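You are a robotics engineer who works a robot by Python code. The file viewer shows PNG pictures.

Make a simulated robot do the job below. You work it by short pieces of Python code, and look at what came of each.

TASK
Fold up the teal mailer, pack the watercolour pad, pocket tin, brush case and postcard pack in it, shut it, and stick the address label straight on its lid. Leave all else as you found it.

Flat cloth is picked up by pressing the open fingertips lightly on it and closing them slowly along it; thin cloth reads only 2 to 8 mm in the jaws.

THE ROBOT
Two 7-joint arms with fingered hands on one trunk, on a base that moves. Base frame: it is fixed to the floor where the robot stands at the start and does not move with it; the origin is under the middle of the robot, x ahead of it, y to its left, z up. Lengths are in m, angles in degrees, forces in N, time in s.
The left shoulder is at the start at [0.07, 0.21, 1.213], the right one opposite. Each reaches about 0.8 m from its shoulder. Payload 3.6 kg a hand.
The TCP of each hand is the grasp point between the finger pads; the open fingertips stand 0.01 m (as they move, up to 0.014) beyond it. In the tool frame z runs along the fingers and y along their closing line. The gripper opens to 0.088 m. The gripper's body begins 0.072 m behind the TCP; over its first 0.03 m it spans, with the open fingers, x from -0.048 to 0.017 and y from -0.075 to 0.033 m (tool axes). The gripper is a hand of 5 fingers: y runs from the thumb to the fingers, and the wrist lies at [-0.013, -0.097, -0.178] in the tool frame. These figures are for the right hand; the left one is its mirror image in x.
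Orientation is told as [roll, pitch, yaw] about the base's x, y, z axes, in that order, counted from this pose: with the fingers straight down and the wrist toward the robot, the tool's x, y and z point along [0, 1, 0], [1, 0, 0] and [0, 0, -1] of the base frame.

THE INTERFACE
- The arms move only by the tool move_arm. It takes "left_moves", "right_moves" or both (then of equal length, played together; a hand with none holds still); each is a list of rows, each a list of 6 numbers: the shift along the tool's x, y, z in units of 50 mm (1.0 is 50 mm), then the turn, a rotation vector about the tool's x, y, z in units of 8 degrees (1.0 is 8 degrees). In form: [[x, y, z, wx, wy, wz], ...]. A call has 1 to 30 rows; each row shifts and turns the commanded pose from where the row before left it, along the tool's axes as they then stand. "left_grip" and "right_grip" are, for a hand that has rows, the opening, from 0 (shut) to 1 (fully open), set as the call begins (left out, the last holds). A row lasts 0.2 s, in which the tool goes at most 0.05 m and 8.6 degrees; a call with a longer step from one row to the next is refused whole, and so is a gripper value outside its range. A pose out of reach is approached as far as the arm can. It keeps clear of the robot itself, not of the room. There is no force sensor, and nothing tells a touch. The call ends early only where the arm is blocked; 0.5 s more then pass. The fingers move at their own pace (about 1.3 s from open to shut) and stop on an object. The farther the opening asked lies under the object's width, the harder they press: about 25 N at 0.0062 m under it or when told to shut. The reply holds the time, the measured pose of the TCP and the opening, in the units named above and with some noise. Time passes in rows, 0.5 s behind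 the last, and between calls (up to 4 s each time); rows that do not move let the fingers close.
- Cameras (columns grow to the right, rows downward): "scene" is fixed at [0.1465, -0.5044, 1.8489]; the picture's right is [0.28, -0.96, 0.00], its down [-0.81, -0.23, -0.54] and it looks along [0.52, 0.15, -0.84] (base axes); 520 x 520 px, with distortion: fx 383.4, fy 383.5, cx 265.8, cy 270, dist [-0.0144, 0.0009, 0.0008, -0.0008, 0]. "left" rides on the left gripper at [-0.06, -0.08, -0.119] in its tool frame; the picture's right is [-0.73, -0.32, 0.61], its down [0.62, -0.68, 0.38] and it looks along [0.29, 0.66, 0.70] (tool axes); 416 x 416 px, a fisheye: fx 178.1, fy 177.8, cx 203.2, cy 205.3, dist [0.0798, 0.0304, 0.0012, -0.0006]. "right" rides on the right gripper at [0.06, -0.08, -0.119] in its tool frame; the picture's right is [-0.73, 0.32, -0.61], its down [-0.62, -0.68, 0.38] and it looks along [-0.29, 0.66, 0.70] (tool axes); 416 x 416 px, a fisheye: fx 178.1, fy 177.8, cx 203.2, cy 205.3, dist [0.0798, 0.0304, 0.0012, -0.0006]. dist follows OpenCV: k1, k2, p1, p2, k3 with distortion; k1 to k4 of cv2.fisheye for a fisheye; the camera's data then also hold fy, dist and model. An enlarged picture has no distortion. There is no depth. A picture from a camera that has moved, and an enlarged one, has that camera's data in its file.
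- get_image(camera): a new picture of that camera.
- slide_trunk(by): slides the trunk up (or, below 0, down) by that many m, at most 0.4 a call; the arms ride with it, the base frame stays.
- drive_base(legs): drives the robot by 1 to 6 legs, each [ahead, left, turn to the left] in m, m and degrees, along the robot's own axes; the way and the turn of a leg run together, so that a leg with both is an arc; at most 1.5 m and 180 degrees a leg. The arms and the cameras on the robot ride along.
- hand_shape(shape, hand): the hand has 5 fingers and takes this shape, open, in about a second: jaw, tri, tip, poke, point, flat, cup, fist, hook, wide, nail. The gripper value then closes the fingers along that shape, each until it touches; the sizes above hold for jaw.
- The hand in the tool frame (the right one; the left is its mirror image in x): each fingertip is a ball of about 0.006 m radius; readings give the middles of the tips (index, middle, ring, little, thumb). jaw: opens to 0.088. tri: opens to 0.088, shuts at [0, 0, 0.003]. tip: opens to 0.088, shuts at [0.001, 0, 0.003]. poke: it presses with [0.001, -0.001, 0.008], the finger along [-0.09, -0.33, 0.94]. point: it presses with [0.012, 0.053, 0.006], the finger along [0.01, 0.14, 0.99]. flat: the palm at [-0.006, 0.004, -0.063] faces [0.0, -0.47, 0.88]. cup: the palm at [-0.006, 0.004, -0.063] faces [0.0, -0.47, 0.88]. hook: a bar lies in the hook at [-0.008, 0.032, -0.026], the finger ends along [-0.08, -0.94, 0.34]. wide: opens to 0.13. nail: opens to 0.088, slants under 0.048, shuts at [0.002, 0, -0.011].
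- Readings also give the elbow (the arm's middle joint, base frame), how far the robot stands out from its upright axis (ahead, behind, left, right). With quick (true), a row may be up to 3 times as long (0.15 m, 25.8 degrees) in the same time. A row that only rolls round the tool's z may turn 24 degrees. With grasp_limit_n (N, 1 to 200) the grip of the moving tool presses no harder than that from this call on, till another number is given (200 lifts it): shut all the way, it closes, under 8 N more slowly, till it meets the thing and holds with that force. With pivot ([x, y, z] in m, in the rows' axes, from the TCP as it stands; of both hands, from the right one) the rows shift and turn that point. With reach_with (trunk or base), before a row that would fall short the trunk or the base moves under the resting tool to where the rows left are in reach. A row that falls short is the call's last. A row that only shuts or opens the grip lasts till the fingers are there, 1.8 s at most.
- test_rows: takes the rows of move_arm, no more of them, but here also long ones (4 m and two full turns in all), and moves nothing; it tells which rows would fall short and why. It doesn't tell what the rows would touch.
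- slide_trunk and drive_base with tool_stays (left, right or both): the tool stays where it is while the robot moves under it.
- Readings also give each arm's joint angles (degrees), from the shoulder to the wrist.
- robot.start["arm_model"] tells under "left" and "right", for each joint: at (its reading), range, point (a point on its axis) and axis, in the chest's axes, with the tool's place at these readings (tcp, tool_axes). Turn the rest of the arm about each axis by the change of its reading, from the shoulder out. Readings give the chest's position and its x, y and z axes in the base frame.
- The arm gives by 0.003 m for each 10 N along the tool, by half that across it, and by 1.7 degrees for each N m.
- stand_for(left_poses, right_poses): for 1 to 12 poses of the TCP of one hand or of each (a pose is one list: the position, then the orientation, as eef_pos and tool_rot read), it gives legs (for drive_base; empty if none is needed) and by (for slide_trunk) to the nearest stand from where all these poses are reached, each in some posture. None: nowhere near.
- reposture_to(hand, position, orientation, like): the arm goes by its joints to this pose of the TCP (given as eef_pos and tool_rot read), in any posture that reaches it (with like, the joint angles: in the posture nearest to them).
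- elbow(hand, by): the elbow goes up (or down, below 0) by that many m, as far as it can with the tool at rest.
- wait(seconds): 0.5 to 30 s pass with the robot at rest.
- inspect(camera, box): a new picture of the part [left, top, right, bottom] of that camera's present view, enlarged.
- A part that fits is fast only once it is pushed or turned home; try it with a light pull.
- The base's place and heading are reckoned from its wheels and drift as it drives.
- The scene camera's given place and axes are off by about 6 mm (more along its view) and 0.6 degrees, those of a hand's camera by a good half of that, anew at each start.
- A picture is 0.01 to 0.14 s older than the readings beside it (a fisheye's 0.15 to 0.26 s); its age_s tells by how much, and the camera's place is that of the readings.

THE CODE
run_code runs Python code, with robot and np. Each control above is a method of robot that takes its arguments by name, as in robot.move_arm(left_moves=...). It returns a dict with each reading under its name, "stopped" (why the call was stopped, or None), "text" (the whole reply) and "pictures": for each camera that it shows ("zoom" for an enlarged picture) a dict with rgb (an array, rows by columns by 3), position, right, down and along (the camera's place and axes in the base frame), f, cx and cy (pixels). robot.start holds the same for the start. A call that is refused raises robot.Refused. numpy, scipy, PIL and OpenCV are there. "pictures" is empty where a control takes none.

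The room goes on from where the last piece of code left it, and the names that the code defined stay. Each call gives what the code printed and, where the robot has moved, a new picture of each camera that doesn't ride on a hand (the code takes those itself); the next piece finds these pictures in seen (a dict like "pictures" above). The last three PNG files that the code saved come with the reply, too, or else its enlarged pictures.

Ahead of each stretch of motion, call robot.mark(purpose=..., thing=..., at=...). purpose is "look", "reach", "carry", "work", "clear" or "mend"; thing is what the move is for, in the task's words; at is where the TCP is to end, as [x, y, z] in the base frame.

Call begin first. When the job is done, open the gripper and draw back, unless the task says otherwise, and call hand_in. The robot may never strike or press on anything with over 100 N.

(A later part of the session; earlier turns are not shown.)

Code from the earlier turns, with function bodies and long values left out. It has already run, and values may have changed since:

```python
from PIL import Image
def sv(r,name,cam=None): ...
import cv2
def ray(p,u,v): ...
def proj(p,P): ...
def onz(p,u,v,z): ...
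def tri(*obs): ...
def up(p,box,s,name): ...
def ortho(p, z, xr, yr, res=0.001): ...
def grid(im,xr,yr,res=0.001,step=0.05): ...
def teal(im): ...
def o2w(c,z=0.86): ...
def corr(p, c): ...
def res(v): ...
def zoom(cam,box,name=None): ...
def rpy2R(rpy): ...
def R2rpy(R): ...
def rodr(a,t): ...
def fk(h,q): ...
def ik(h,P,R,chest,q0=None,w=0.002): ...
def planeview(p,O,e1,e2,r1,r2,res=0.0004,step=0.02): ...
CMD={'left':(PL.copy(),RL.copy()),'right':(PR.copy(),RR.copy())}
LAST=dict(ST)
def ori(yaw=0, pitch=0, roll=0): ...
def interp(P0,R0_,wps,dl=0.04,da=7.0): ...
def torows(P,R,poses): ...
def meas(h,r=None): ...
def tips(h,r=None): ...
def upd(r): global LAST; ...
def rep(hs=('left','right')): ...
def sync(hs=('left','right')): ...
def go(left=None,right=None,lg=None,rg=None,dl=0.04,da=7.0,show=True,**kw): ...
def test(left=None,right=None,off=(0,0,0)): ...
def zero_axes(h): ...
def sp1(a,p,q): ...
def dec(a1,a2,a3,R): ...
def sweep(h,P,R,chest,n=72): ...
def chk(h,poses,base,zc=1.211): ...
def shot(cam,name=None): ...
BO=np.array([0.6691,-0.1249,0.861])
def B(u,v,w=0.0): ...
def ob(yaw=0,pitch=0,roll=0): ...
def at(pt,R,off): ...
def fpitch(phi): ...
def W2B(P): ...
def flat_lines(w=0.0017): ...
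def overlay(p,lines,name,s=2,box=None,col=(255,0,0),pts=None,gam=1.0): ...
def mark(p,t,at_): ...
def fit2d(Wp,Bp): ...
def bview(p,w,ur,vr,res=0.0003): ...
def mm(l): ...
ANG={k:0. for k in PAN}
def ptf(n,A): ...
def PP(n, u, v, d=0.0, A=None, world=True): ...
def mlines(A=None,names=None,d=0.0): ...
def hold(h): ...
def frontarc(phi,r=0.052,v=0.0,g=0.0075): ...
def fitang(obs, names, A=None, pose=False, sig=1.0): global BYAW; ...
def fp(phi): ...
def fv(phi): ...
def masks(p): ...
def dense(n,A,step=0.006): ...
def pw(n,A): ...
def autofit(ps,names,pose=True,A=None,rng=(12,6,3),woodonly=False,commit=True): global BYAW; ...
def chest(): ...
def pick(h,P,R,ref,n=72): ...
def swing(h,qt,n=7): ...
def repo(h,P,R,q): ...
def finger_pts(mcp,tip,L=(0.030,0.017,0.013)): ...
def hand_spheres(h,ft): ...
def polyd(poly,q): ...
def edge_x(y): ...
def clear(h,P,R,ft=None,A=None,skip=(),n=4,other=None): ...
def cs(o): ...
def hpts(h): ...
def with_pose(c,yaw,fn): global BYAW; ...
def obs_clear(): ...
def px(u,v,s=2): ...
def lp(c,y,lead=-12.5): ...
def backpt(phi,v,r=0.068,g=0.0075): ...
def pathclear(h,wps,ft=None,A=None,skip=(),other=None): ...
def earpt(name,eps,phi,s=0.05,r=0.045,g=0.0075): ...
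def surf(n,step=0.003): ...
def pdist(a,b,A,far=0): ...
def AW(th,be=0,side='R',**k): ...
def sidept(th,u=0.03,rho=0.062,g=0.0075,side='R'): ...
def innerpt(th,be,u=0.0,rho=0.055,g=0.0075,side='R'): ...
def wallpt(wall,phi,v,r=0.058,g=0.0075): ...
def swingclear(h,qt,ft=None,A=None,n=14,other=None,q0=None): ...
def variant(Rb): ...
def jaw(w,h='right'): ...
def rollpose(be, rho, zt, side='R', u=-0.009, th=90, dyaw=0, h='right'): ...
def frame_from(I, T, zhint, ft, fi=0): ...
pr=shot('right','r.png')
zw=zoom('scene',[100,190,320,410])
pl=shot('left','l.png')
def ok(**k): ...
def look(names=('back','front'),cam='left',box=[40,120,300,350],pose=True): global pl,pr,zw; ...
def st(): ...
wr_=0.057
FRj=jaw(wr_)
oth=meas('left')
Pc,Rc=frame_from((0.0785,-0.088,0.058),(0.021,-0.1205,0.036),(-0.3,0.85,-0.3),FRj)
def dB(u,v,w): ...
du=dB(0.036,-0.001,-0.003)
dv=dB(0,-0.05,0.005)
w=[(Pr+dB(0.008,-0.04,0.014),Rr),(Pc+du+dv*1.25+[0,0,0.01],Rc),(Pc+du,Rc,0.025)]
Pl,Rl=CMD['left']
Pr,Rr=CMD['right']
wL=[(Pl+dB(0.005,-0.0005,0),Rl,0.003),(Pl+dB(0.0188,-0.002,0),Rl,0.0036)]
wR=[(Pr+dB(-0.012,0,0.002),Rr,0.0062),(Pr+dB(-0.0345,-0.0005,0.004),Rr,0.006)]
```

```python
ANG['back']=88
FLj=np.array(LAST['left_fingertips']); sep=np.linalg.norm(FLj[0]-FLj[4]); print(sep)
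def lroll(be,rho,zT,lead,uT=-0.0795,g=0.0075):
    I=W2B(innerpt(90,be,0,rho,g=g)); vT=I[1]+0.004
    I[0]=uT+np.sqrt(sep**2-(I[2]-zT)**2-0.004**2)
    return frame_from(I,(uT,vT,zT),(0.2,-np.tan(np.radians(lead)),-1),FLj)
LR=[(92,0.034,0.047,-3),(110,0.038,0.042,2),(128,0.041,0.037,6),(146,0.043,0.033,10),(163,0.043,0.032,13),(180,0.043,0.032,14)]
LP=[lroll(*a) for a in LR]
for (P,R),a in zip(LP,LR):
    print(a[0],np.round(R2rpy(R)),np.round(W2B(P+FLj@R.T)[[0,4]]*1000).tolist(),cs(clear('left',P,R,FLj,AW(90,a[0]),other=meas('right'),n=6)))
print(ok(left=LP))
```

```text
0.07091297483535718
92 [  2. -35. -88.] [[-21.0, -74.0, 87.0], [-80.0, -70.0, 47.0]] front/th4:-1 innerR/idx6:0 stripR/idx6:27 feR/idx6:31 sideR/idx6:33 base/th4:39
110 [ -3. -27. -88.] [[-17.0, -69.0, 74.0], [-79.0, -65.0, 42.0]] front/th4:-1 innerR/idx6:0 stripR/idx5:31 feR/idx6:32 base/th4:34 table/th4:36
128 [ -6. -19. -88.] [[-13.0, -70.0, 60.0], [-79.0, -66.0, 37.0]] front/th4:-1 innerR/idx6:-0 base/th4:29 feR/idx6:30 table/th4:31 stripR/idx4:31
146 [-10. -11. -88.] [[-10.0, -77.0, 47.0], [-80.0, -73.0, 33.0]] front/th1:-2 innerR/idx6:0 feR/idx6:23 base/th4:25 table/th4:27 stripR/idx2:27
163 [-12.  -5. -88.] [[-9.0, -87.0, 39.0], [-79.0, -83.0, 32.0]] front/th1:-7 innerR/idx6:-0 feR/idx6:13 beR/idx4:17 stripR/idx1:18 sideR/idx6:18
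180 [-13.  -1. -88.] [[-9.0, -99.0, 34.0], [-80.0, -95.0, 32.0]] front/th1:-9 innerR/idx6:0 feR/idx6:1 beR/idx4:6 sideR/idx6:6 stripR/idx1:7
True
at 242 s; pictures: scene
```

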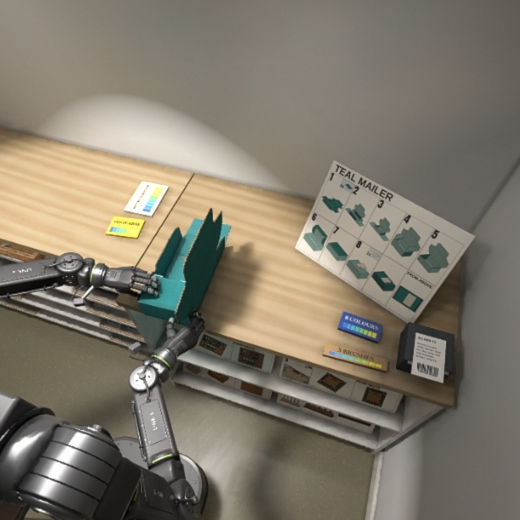

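```python
Pr,Rr=CMD['right']
wL=[p+(0.008,) for p in LP[:3]]
wR=[(Pr+dB(-0.0025,0.001,0),Rr)]
mark('work','teal mailer',LP[-1][0])
go(left=wL,right=wR,da=4)
st(); ANG.update(AW(90,128)); look(names=('front',))
```

```text
left pos [ 0.5863 -0.0498  0.9112] rpy [-6.4, -18.7, -88.3] err mm [ 1.1 -1.4 -1.9] deg [-0.1  0.1  0. ] w 0.051 q [66.2, 21.9, -94.7, 62.7, -41.3, 45.2, 99.6]
right pos [ 0.547  -0.1463  0.9077] rpy [69.8, -14.6, -60.8] err mm [ 0.3 -0.3 -0.4] deg [ 0.   0.2 -0. ] w 0.0584 q [-7.2, 17.9, -37.7, 102.0, -76.0, -50.9, 157.1]
t 244.4 stopped None chest [0.064, -0.0298, 1.2824] base [0.062, -0.0299, -0.1]
left [[-13.1, -68.5, 58.0], [-14.7, -55.3, 55.8], [-14.5, -40.7, 56.8], [-18.3, -28.1, 64.3], [-73.5, -64.1, 37.1]]
right [[78.6, -86.9, 59.5], [82.0, -90.4, 45.4], [88.0, -95.1, 34.6], [96.7, -106.5, 27.2], [19.2, -119.1, 36.0]]
{'front': 109.0} [ 0.6539 -0.1004  0.8615] -89.96 n 166 med 0.24
at 245 s; pictures: scene, o.png, o2.png, o3.png
```

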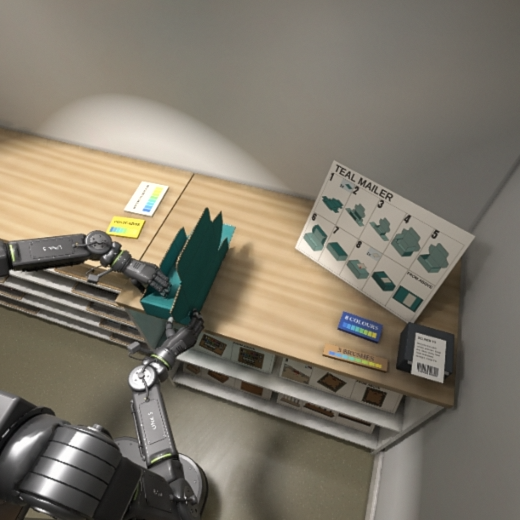

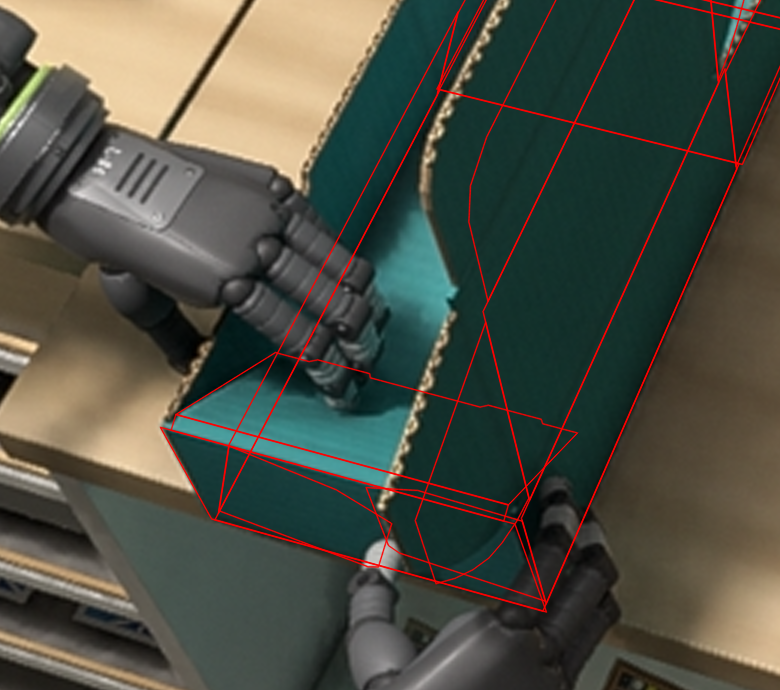

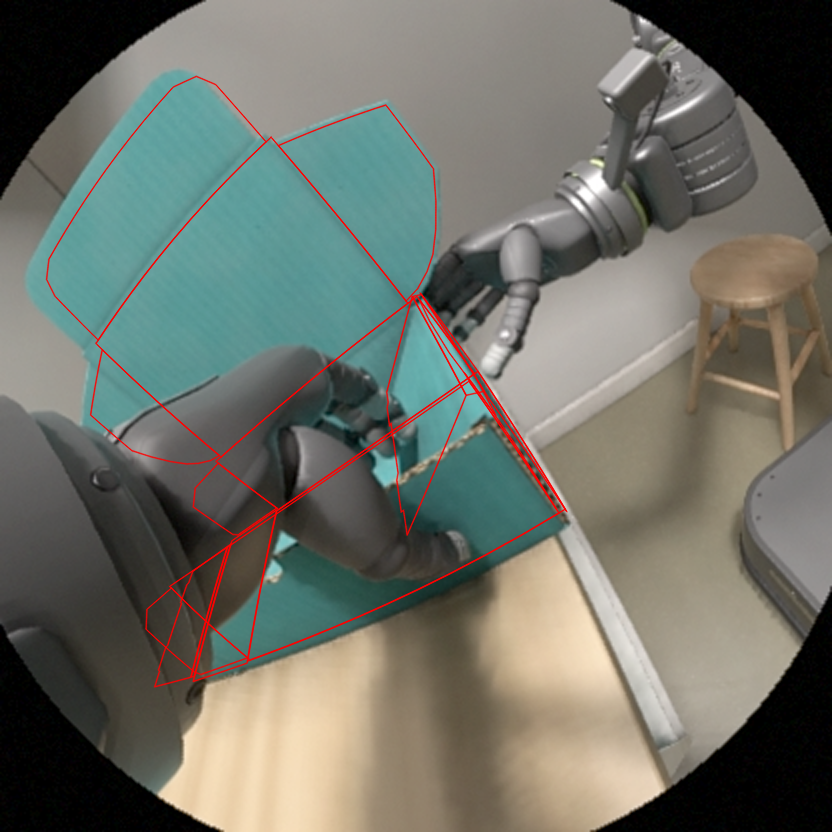

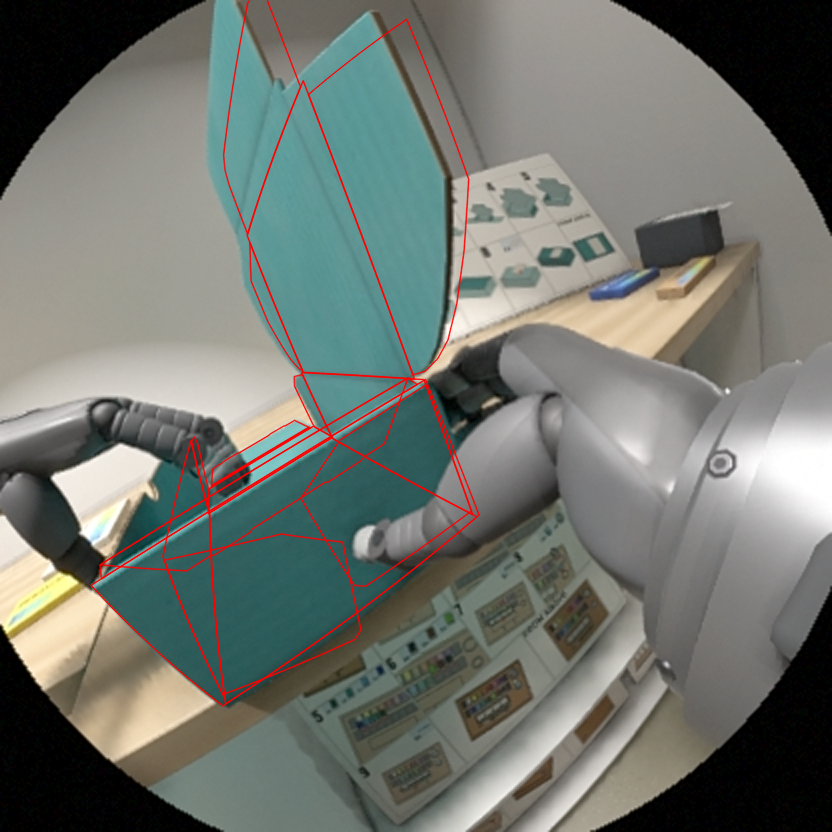

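```python
BO[:2]=(0.6517,-0.0929); BYAW=-88.33; ANG['front']=91; ANG['back']=92; ANG['lid']=0
look(names=None)
```

```text
at 245 s; pictures: o.png, o2.png, o3.png
```

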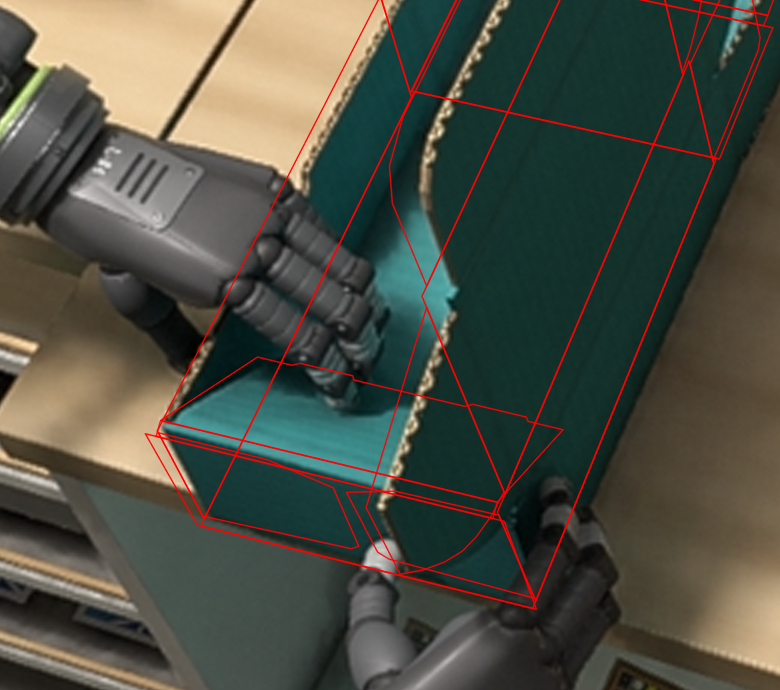

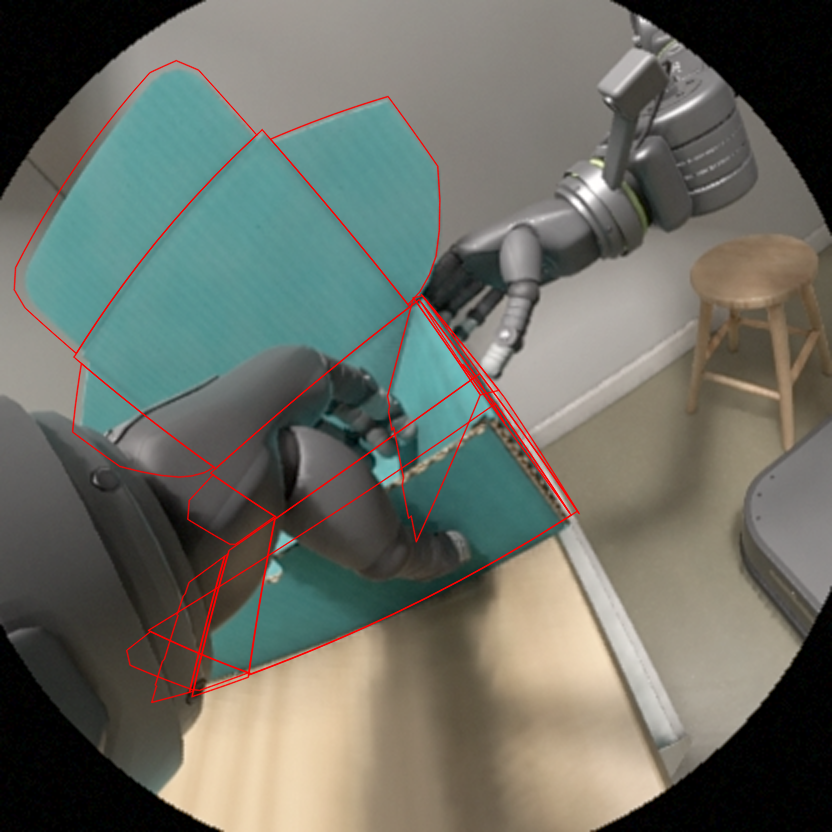

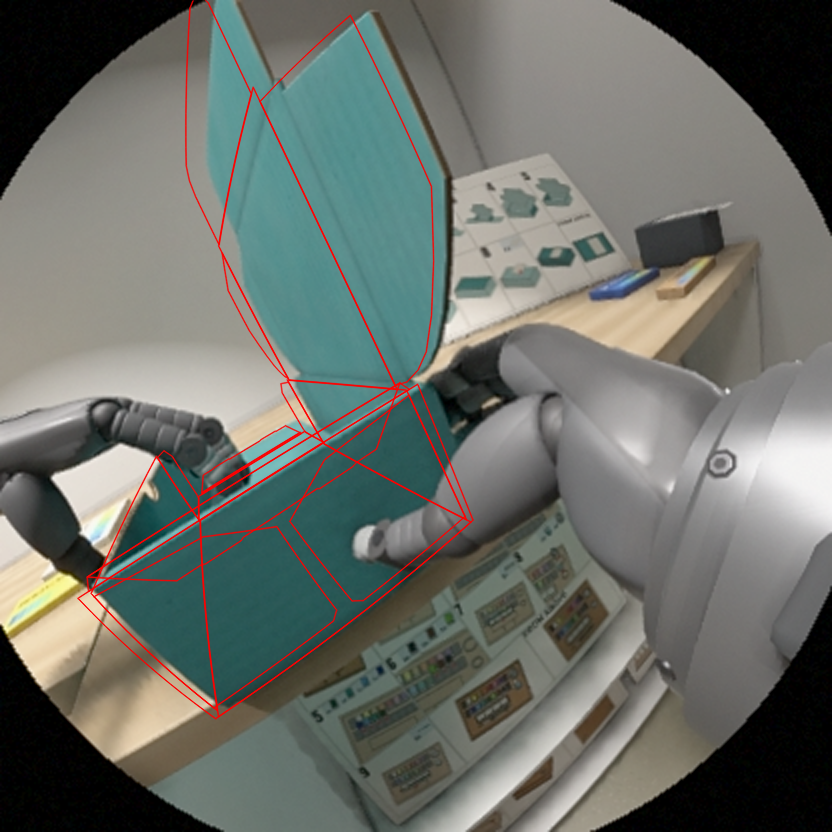

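```python
BO[:2]=(0.6535,-0.0995); BYAW=-89.9; ANG['front']=90; ANG['back']=90
st()
FLj=jaw(0.056,'left'); sep=np.linalg.norm(FLj[0]-FLj[4])
LP=[lroll(146,0.042,0.035,10,-0.082),lroll(160,0.041,0.035,13,-0.087),lroll(170,0.041,0.035,14,-0.089)]
for (P,R),a in zip(LP,(146,160,170)):
    print(a,np.round(R2rpy(R)),np.round(W2B(P+FLj@R.T)[[0,4]]*1000).tolist(),cs(clear('left',P,R,FLj,AW(90,a),other=meas('right'),n=5)))
err=meas('left')[0]-CMD['left'][0]; print(err)
wL=[(p[0]-err*[1,1,0.5],p[1],0.007) for p in LP[:2]]
if ok(left=wL):
    go(left=wL,right=hold('right'),da=4)
    st(); ANG.update(AW(90,160)); look(names=None)
```

```text
left [[-17.8, -70.6, 58.0], [-19.7, -57.5, 55.8], [-20.0, -42.9, 56.8], [-24.1, -30.4, 64.3], [-78.3, -67.9, 37.1]]
right [[74.4, -86.5, 59.5], [77.9, -89.9, 45.4], [84.0, -94.5, 34.6], [93.0, -105.7, 27.2], [15.9, -120.4, 36.0]]
146 [-10. -11. -89.] [[-15.0, -77.0, 48.0], [-82.0, -73.0, 35.0]] innerR/idx6:-0 front/th4:3 feR/idx6:23 stripR/idx2:26 beR/idx4:27
160 [-13.  -5. -89.] [[-20.0, -86.0, 42.0], [-87.0, -82.0, 35.0]] innerR/idx6:0 front/th0:4 feR/idx6:15 sideR/idx6:20 stripR/idx1:20
170 [-13.  -2. -89.] [[-21.0, -92.0, 38.0], [-89.0, -88.0, 35.0]] innerR/idx6:-0 front/th0:3 feR/idx6:8 sideR/idx6:13 stripR/idx1:14
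[ 0.0011 -0.0014 -0.0019]
left pos [ 0.5706 -0.0476  0.9016] rpy [-12.5, -5.8, -89.0] err mm [-1.  -2.3 -0.7] deg [-0.4 -0.1  0. ] w 0.0513 q [72.9, 16.8, -104.4, 60.9, -45.9, 49.0, 113.6]
right pos [ 0.5437 -0.1462  0.9082] rpy [69.8, -14.5, -60.4] err mm [-3.  -0.2  0.1] deg [0.1 0.2 0.4] w 0.0543 q [-7.3, 18.0, -37.8, 102.1, -75.9, -50.7, 157.0]
t 246.3 stopped None chest [0.0639, -0.0302, 1.2824] base [0.062, -0.0299, -0.1]
left [[-19.0, -86.9, 41.5], [-21.1, -74.0, 38.4], [-24.9, -58.9, 38.5], [-25.9, -44.8, 45.1], [-85.7, -84.0, 35.2]]
right [[69.6, -90.5, 57.9], [74.4, -93.6, 45.5], [79.9, -99.9, 33.0], [86.2, -110.0, 25.1], [18.7, -123.2, 36.6]]
at 246 s; pictures: scene, o.png, o2.png, o3.png
```

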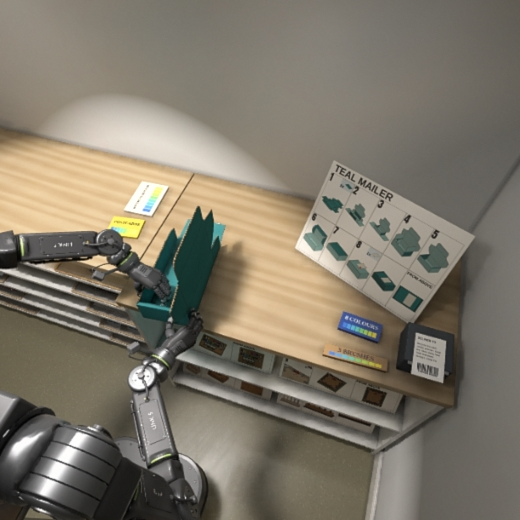

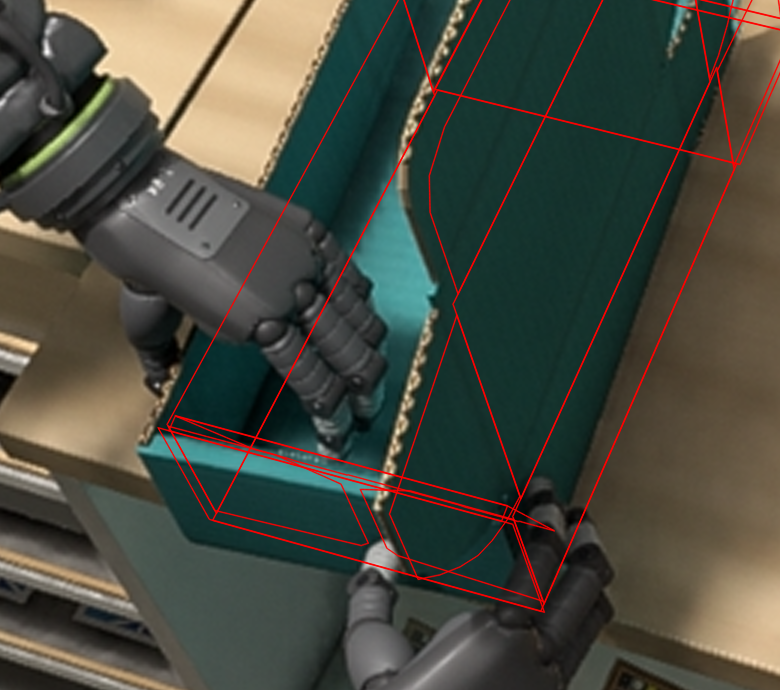

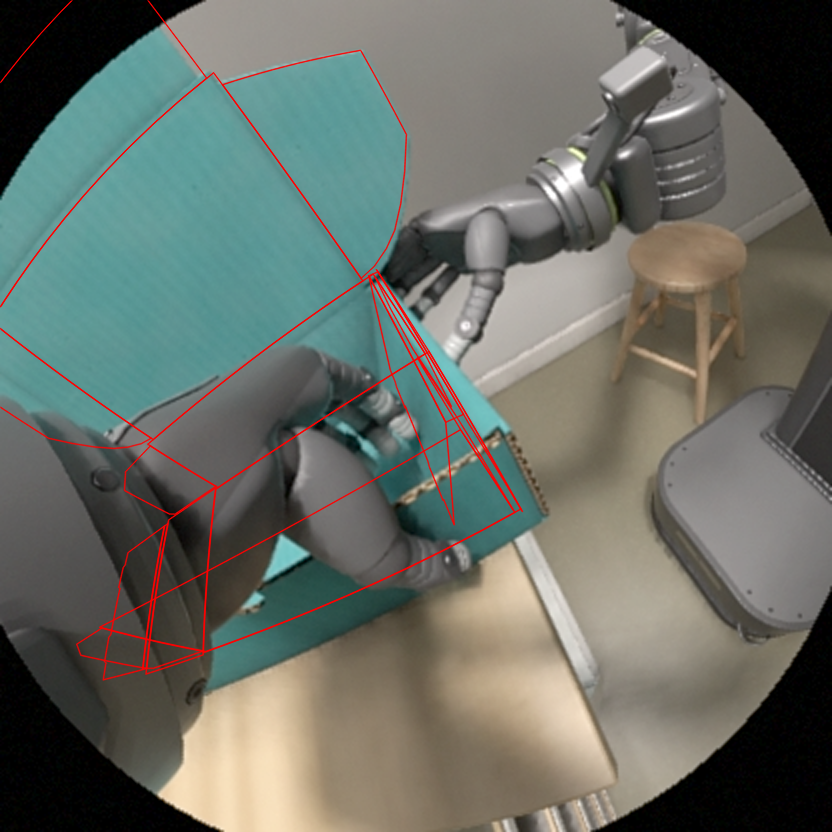

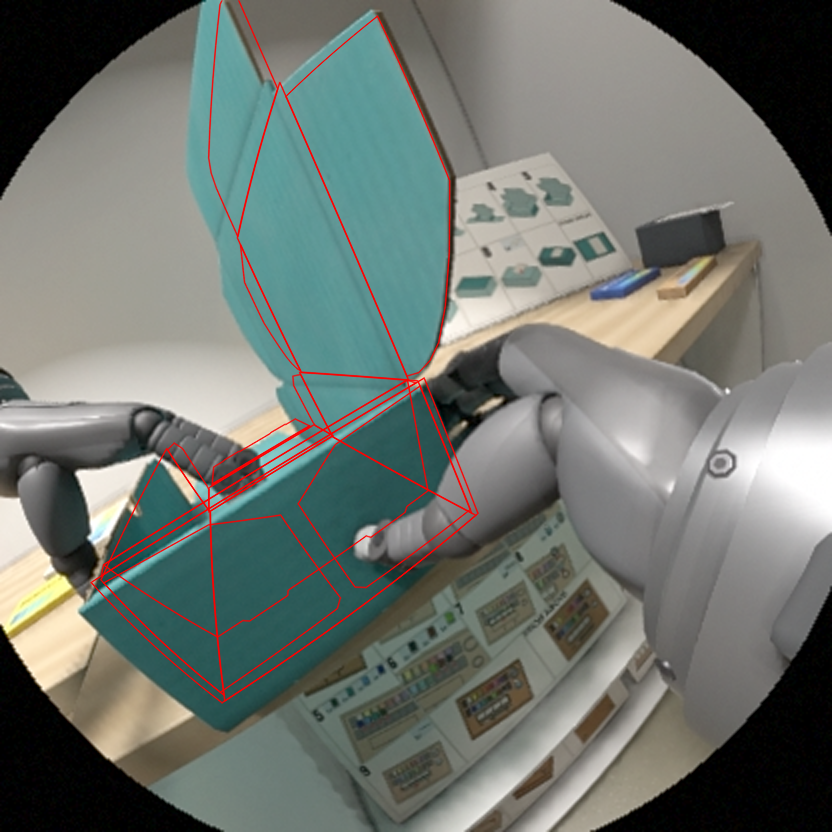

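```python
def spx(x,y,box=(40,120),s=3): return ((x+0.5)/s-0.5+box[0],(y+0.5)/s-0.5+box[1])
obs=[(zw,spx(192,540),'sideR',(-73,-112.8),-0.001),(zw,spx(139,446),'sideR',(-73,-188.5),-0.001),
     (pr,px(222,731),'sideR',(-73,-112.8),-0.001),(pr,px(80,607),'sideR',(-73,-188.5),-0.001),
     (pr,px(378,12),'dustR',(255.5,-167.5),0),(pr,px(455,178),'dustR',(207,-167.5),0),(pl,px(360,51),'dustR',(255.5,-167.5),0),(pr,px(150,460),'feL',(-128,177),0)]
A=fitang(obs,['sideR','back','front'],pose=True); ANG.update(A)
autofit([zw],[],rng=(4,3))
ANG.update(AW(ANG['sideR'],150)); look(names=None); st()
```

```text
{'sideR': np.float64(91.5), 'back': np.float64(90.5), 'front': np.float64(82.1)} [ 0.6468 -0.0887  0.8615] -85.48 res [-0.6  1.8  0.2  1.4 -0.5 -1.  -1.5 -1.8  0.8  0.7 -0.9  0.3  0.7 -0.9
  2.7  3.2]
{} [ 0.6461 -0.0871  0.8615] -85.57 n 213 med 0.30
left [[-12.6, -78.8, 41.5], [-13.8, -65.7, 38.4], [-16.4, -50.4, 38.5], [-16.3, -36.3, 45.1], [-78.9, -70.8, 35.2]]
right [[75.5, -89.0, 57.9], [80.1, -92.5, 45.5], [85.1, -99.2, 33.0], [90.6, -109.7, 25.1], [22.3, -117.8, 36.6]]
at 246 s; pictures: o.png, o2.png, o3.png
```

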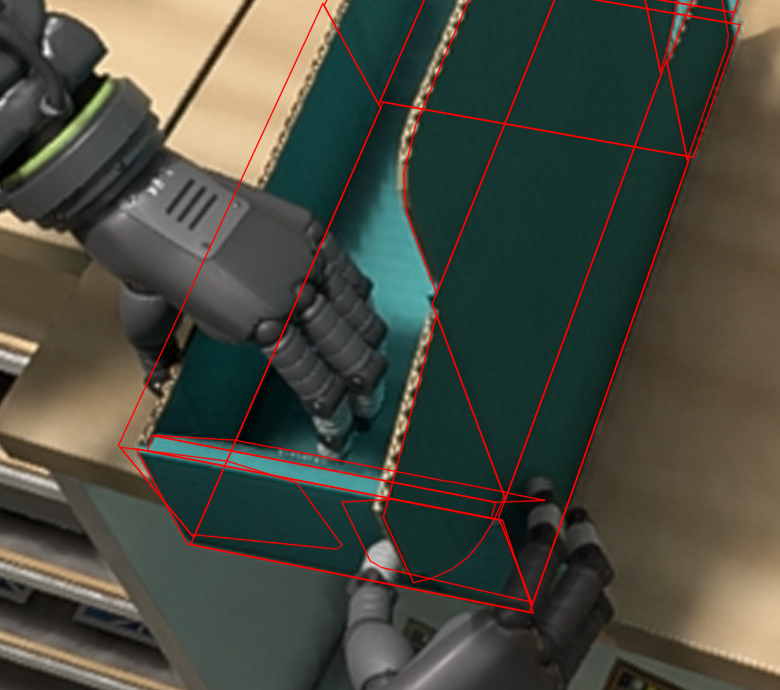

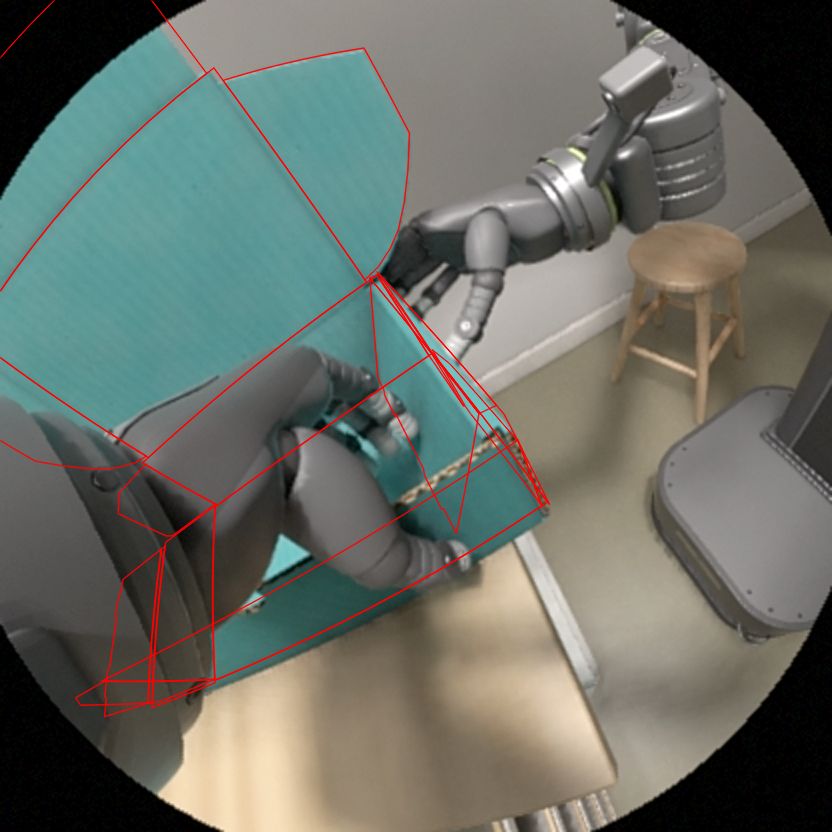

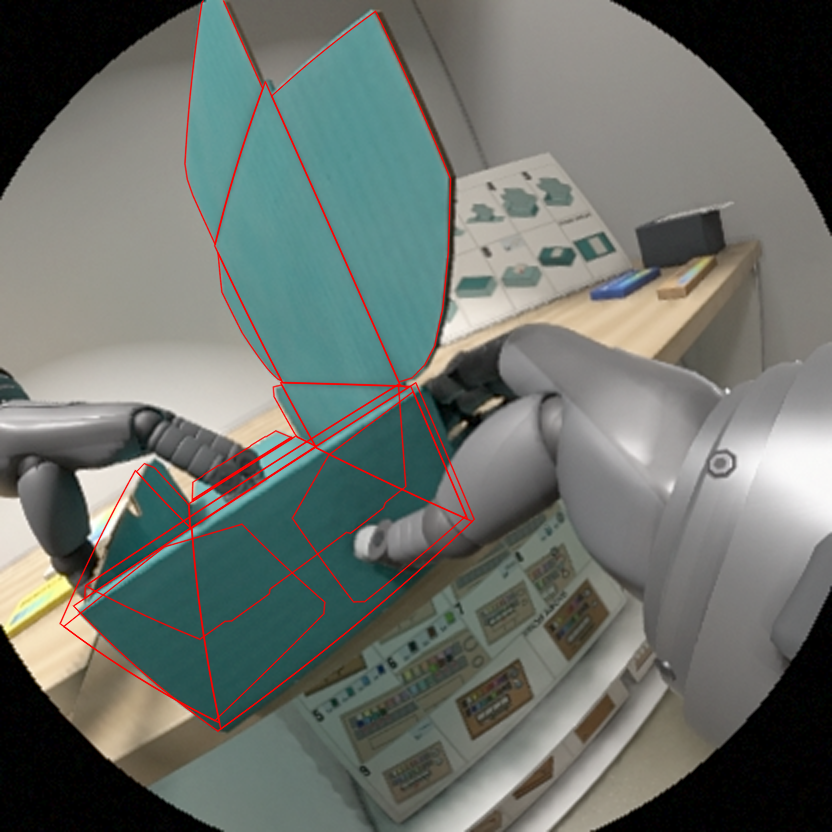

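```python
BO[:2]=(0.6465,-0.088); BYAW=-85.5; ANG['front']=89
FLj=jaw(0.086,'left'); sep=np.linalg.norm(FLj[0]-FLj[4])
LP=[lroll(150,0.041,0.036,11,-0.084),lroll(166,0.041,0.036,13,-0.086),lroll(180,0.041,0.036,14,-0.086)]
for (P,R),a in zip(LP,(150,166,180)):
    print(a,np.round(R2rpy(R)),np.round(W2B(P+FLj@R.T)[[0,4]]*1000).tolist(),cs(clear('left',P,R,FLj,AW(90,a),other=meas('right'),n=5)))
print(ok(left=LP))
```

```text
150 [-11.  -6. -85.] [[13.0, -80.0, 47.0], [-84.0, -76.0, 36.0]] front/th1:-10 innerR/idx6:0 beR/idx6:20 stripR/idx2:24 feR/idx6:25
166 [-13.  -2. -85.] [[11.0, -89.0, 39.0], [-86.0, -85.0, 36.0]] front/th1:-9 innerR/idx6:-0 beR/idx6:10 stripR/idx1:16 sideR/idx6:16
180 [-14.   0. -85.] [[11.0, -99.0, 36.0], [-86.0, -95.0, 36.0]] front/th1:-8 innerR/idx6:0 beR/idx6:1 sideR/idx6:6 stripR/idx1:7
True
at 246 s; pictures: scene
```

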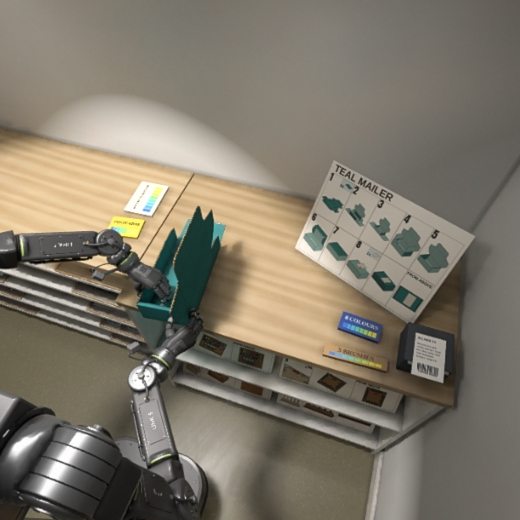

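```python
wr_=0.080; FRj=jaw(wr_)
Pc,Rc=frame_from((0.0775,-0.089,0.056),(-0.008,-0.1175,0.036),(-0.25,0.87,-0.3),FRj)
print(np.round(R2rpy(Rc)),np.round(W2B(Pc+FRj@Rc.T)*1000).tolist(),cs(clear('right',Pc,Rc,FRj,other=meas('left'),n=6)))
print(np.round(W2B(CMD['right'][0]),4),np.round(W2B(Pc),4))
wR=[(Pc,Rc,0.008)]
if ok(right=wR):
    go(right=wR,left=hold('left'),rg=wr_/0.088)
    st(); look(names=())
```

```text
[ 72. -10. -69.] [[77.0, -89.0, 56.0], [82.0, -91.0, 43.0], [86.0, -98.0, 31.0], [91.0, -116.0, 23.0], [-7.0, -117.0, 36.0]] sideR/th4:-2 back/idx6:-1 feR/th4:2 innerR/idx6:3 beR/idx3:5 dustR/idx1:10
[ 0.05   -0.1041  0.0466] [ 0.0367 -0.1051  0.0444]
left pos [ 0.5707 -0.0472  0.9015] rpy [-12.5, -5.8, -89.0] err mm [-0.9 -1.9 -0.8] deg [-0.4 -0.1  0. ] w 0.0513 q [73.0, 16.9, -104.5, 60.9, -45.9, 49.1, 113.6]
right pos [ 0.5436 -0.1346  0.9041] rpy [71.6, -9.6, -68.5] err mm [-1.  -1.8 -1.8] deg [-0.   0.3  0.1] w 0.0839 q [-7.4, 10.8, -37.6, 99.4, -78.0, -56.8, 159.2]
t 247.3 stopped None chest [0.0641, -0.0302, 1.2824] base [0.062, -0.0299, -0.1]
left [[-14.4, -79.2, 41.4], [-15.1, -65.9, 38.3], [-17.7, -50.6, 38.4], [-17.6, -36.5, 45.0], [-80.3, -70.9, 35.1]]
right [[79.2, -89.0, 54.0], [83.2, -91.9, 41.2], [86.8, -98.3, 29.0], [94.4, -116.4, 21.3], [-8.6, -119.8, 33.2]]
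{} [ 0.6446 -0.0869  0.8615] -85.17 n 255 med 0.36
at 247 s; pictures: scene, o.png, o2.png, o3.png
```

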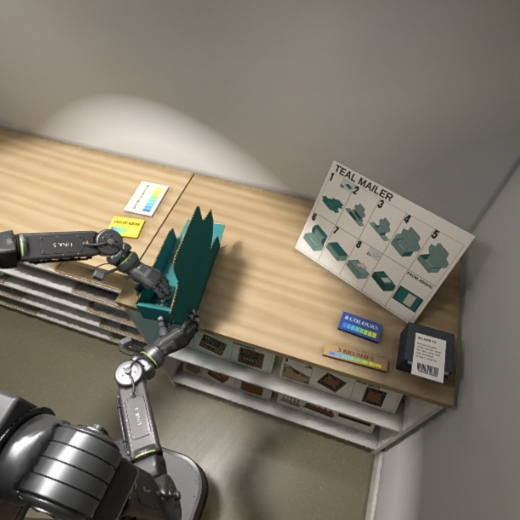

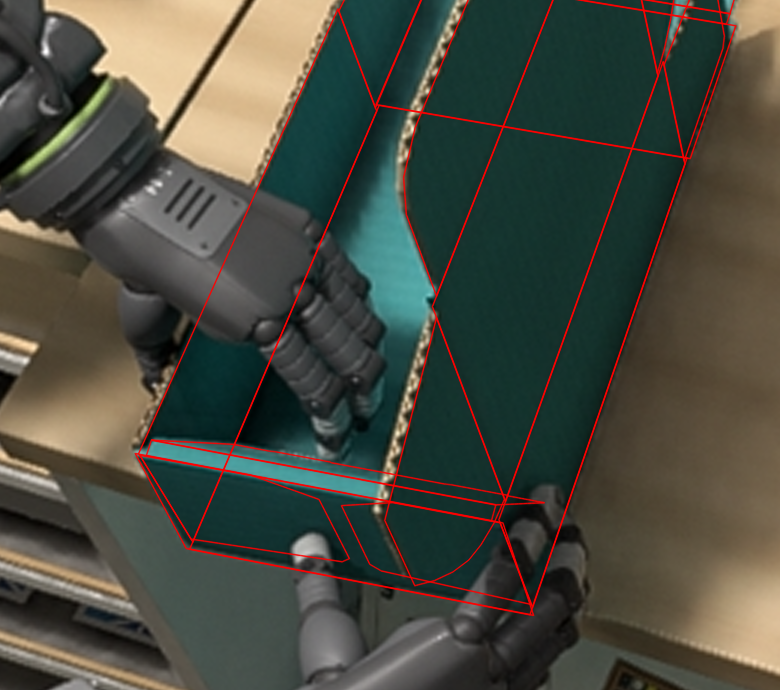

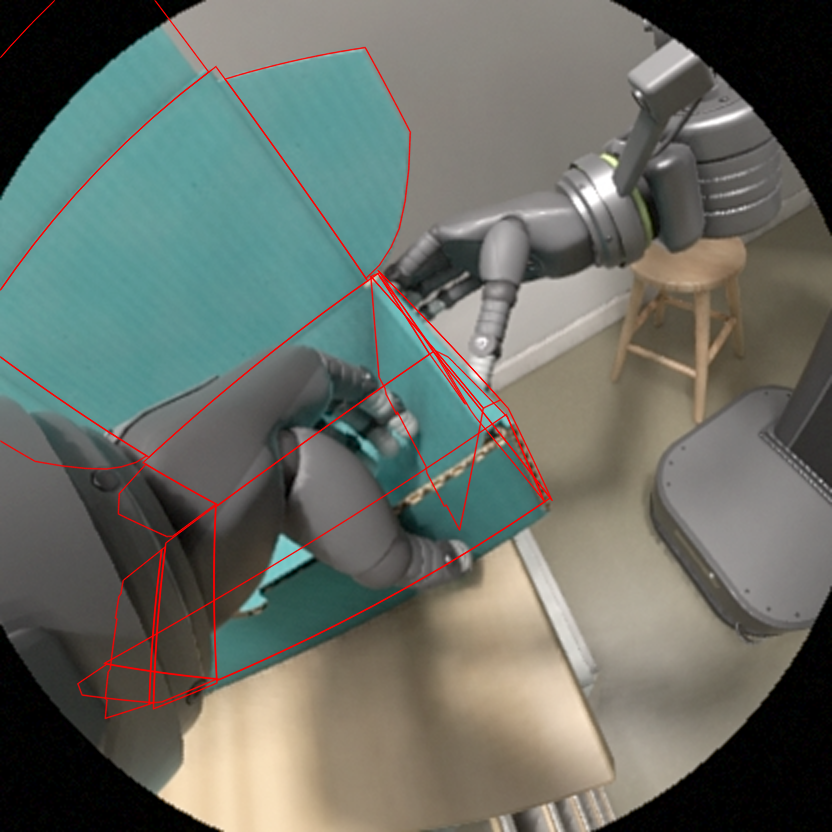

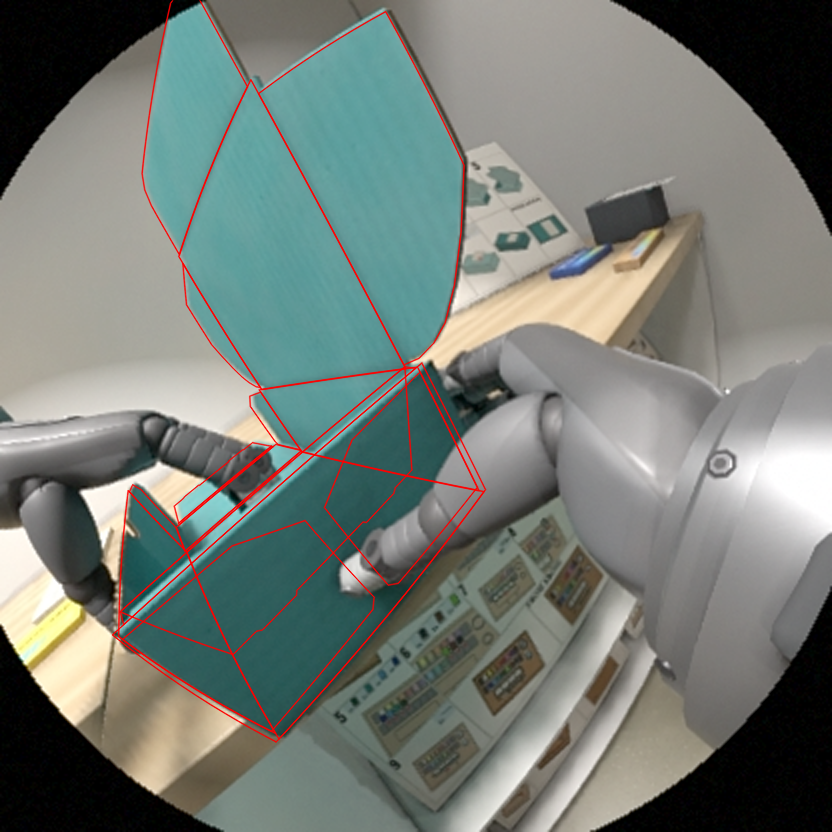

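```python
Pl,Rl=CMD['left']
wL=[(Pl+dB(0.002,-0.010,-0.004),Rl,0.004),(Pl+dB(0.003,-0.021,-0.0065),Rl,0.004)]
if ok(left=wL):
    go(left=wL,right=hold('right'))
    st(); print('sep',np.round((W2B(tips('left')[0])-W2B(tips('right')[4]))*1000,1))
    ANG.update(AW(90,175)); look(names=()); 
```

```text
left pos [ 0.5566 -0.0497  0.8979] rpy [-12.1, -6.0, -88.2] err mm [5.7 0.4 2.1] deg [-0.6 -0.5  0.9] w 0.0521 q [73.2, 18.9, -105.8, 66.8, -47.2, 44.6, 116.3]
right pos [ 0.5398 -0.1348  0.9046] rpy [71.3, -9.5, -67.9] err mm [-4.8 -2.  -1.3] deg [-0.   0.6  0.6] w 0.0728 q [-7.9, 11.4, -37.6, 100.2, -77.5, -56.4, 158.9]
t 249.2 stopped None chest [0.0645, -0.03, 1.2831] base [0.062, -0.0299, -0.1]
left [[-14.0, -88.5, 36.7], [-13.0, -77.8, 34.9], [-15.8, -62.5, 35.0], [-15.8, -48.4, 41.8], [-79.9, -82.3, 30.5]]
right [[75.8, -92.0, 53.2], [79.7, -96.6, 40.9], [78.4, -103.6, 28.2], [84.8, -116.9, 18.8], [-2.5, -121.4, 30.1]]
sep [-11.6  32.9   6.6]
{} [ 0.643  -0.0822  0.8615] -82.66 n 196 med 0.62
at 249 s; pictures: scene, o.png, o2.png, o3.png
```

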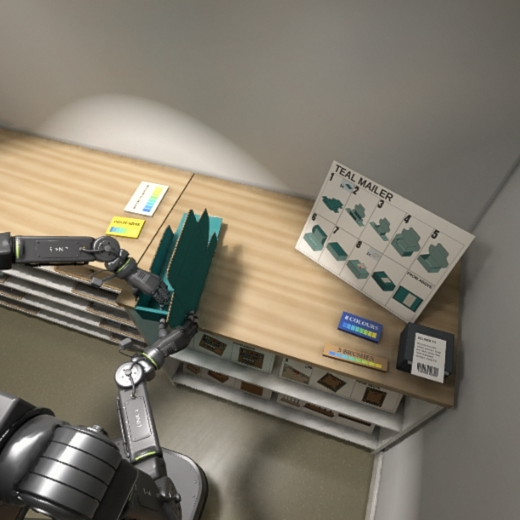

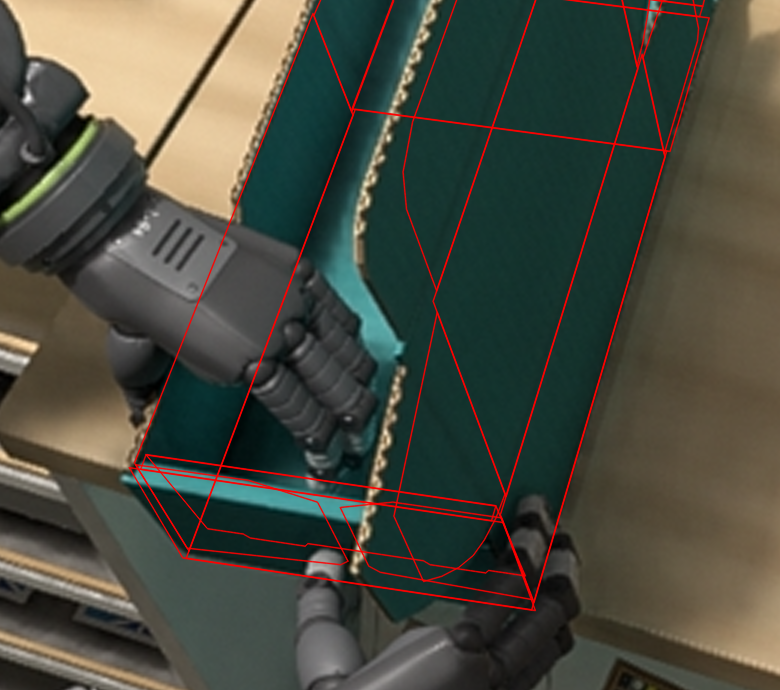

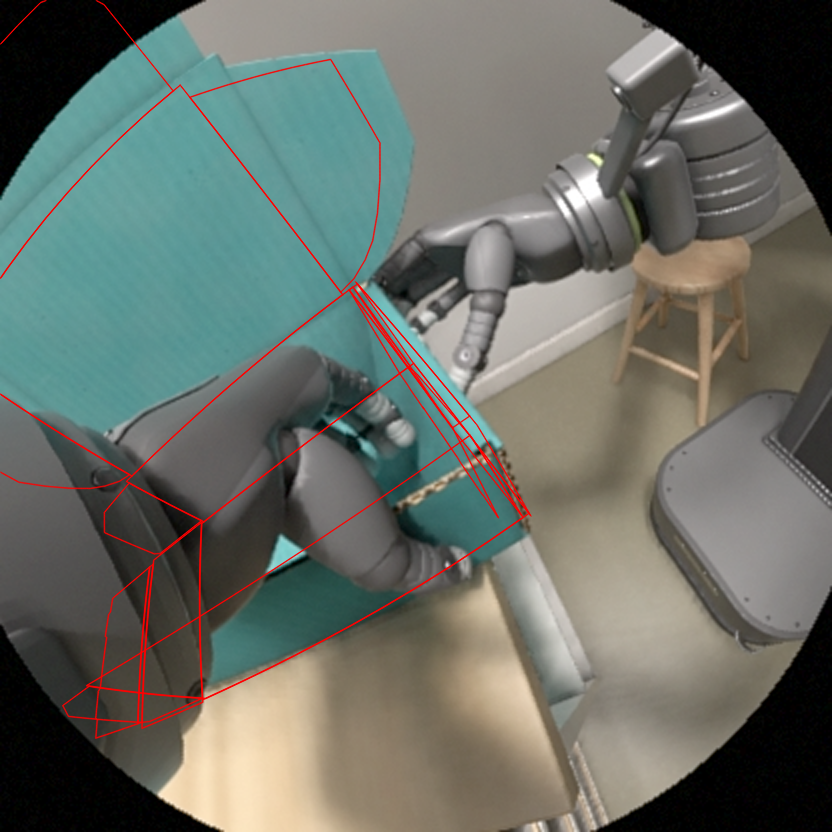

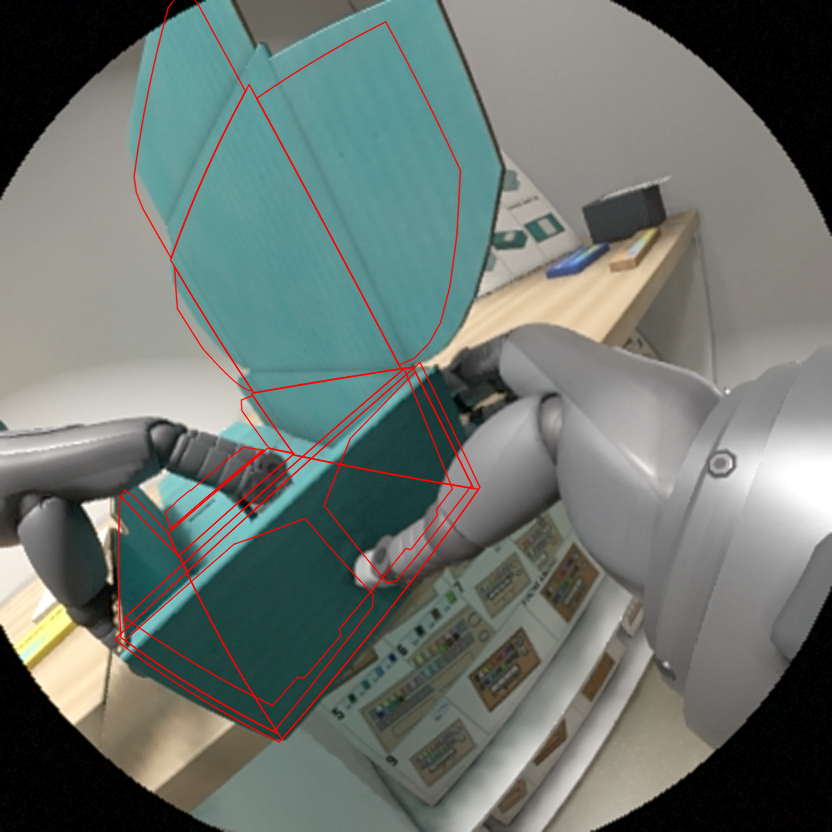

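```python
def gam(p,name,g=0.6,s=2):
    im=(255*(np.asarray(p['rgb'])/255.)**g).astype(np.uint8); Image.fromarray(cv2.resize(im,None,fx=s,fy=s,interpolation=cv2.INTER_CUBIC)).save(name)
print(LAST['left_fingertips'],LAST['right_fingertips'])
zl=zoom('left',[150,120,290,300]); gam(zl,'zl.png')
z2=zoom('scene',[130,270,200,340]); gam(z2,'z2.png',0.5)
zr=zoom('right',[40,160,260,380]); gam(zr,'zr.png',0.6)
```

```text
[[-0.0017, 0.0305, 0.0033], [0.0092, 0.0307, 0.0029], [0.0239, 0.0272, -0.0008], [0.0362, 0.0271, -0.0104], [0.0008, -0.0359, 0.002]] [[0.0047, 0.0412, 0.0034], [-0.0089, 0.0415, 0.0022], [-0.0223, 0.0361, 0.0], [-0.0361, 0.0367, -0.0107], [-0.0054, -0.0449, 0.0017]]
at 249 s; pictures: zl.png, z2.png, zr.png
```

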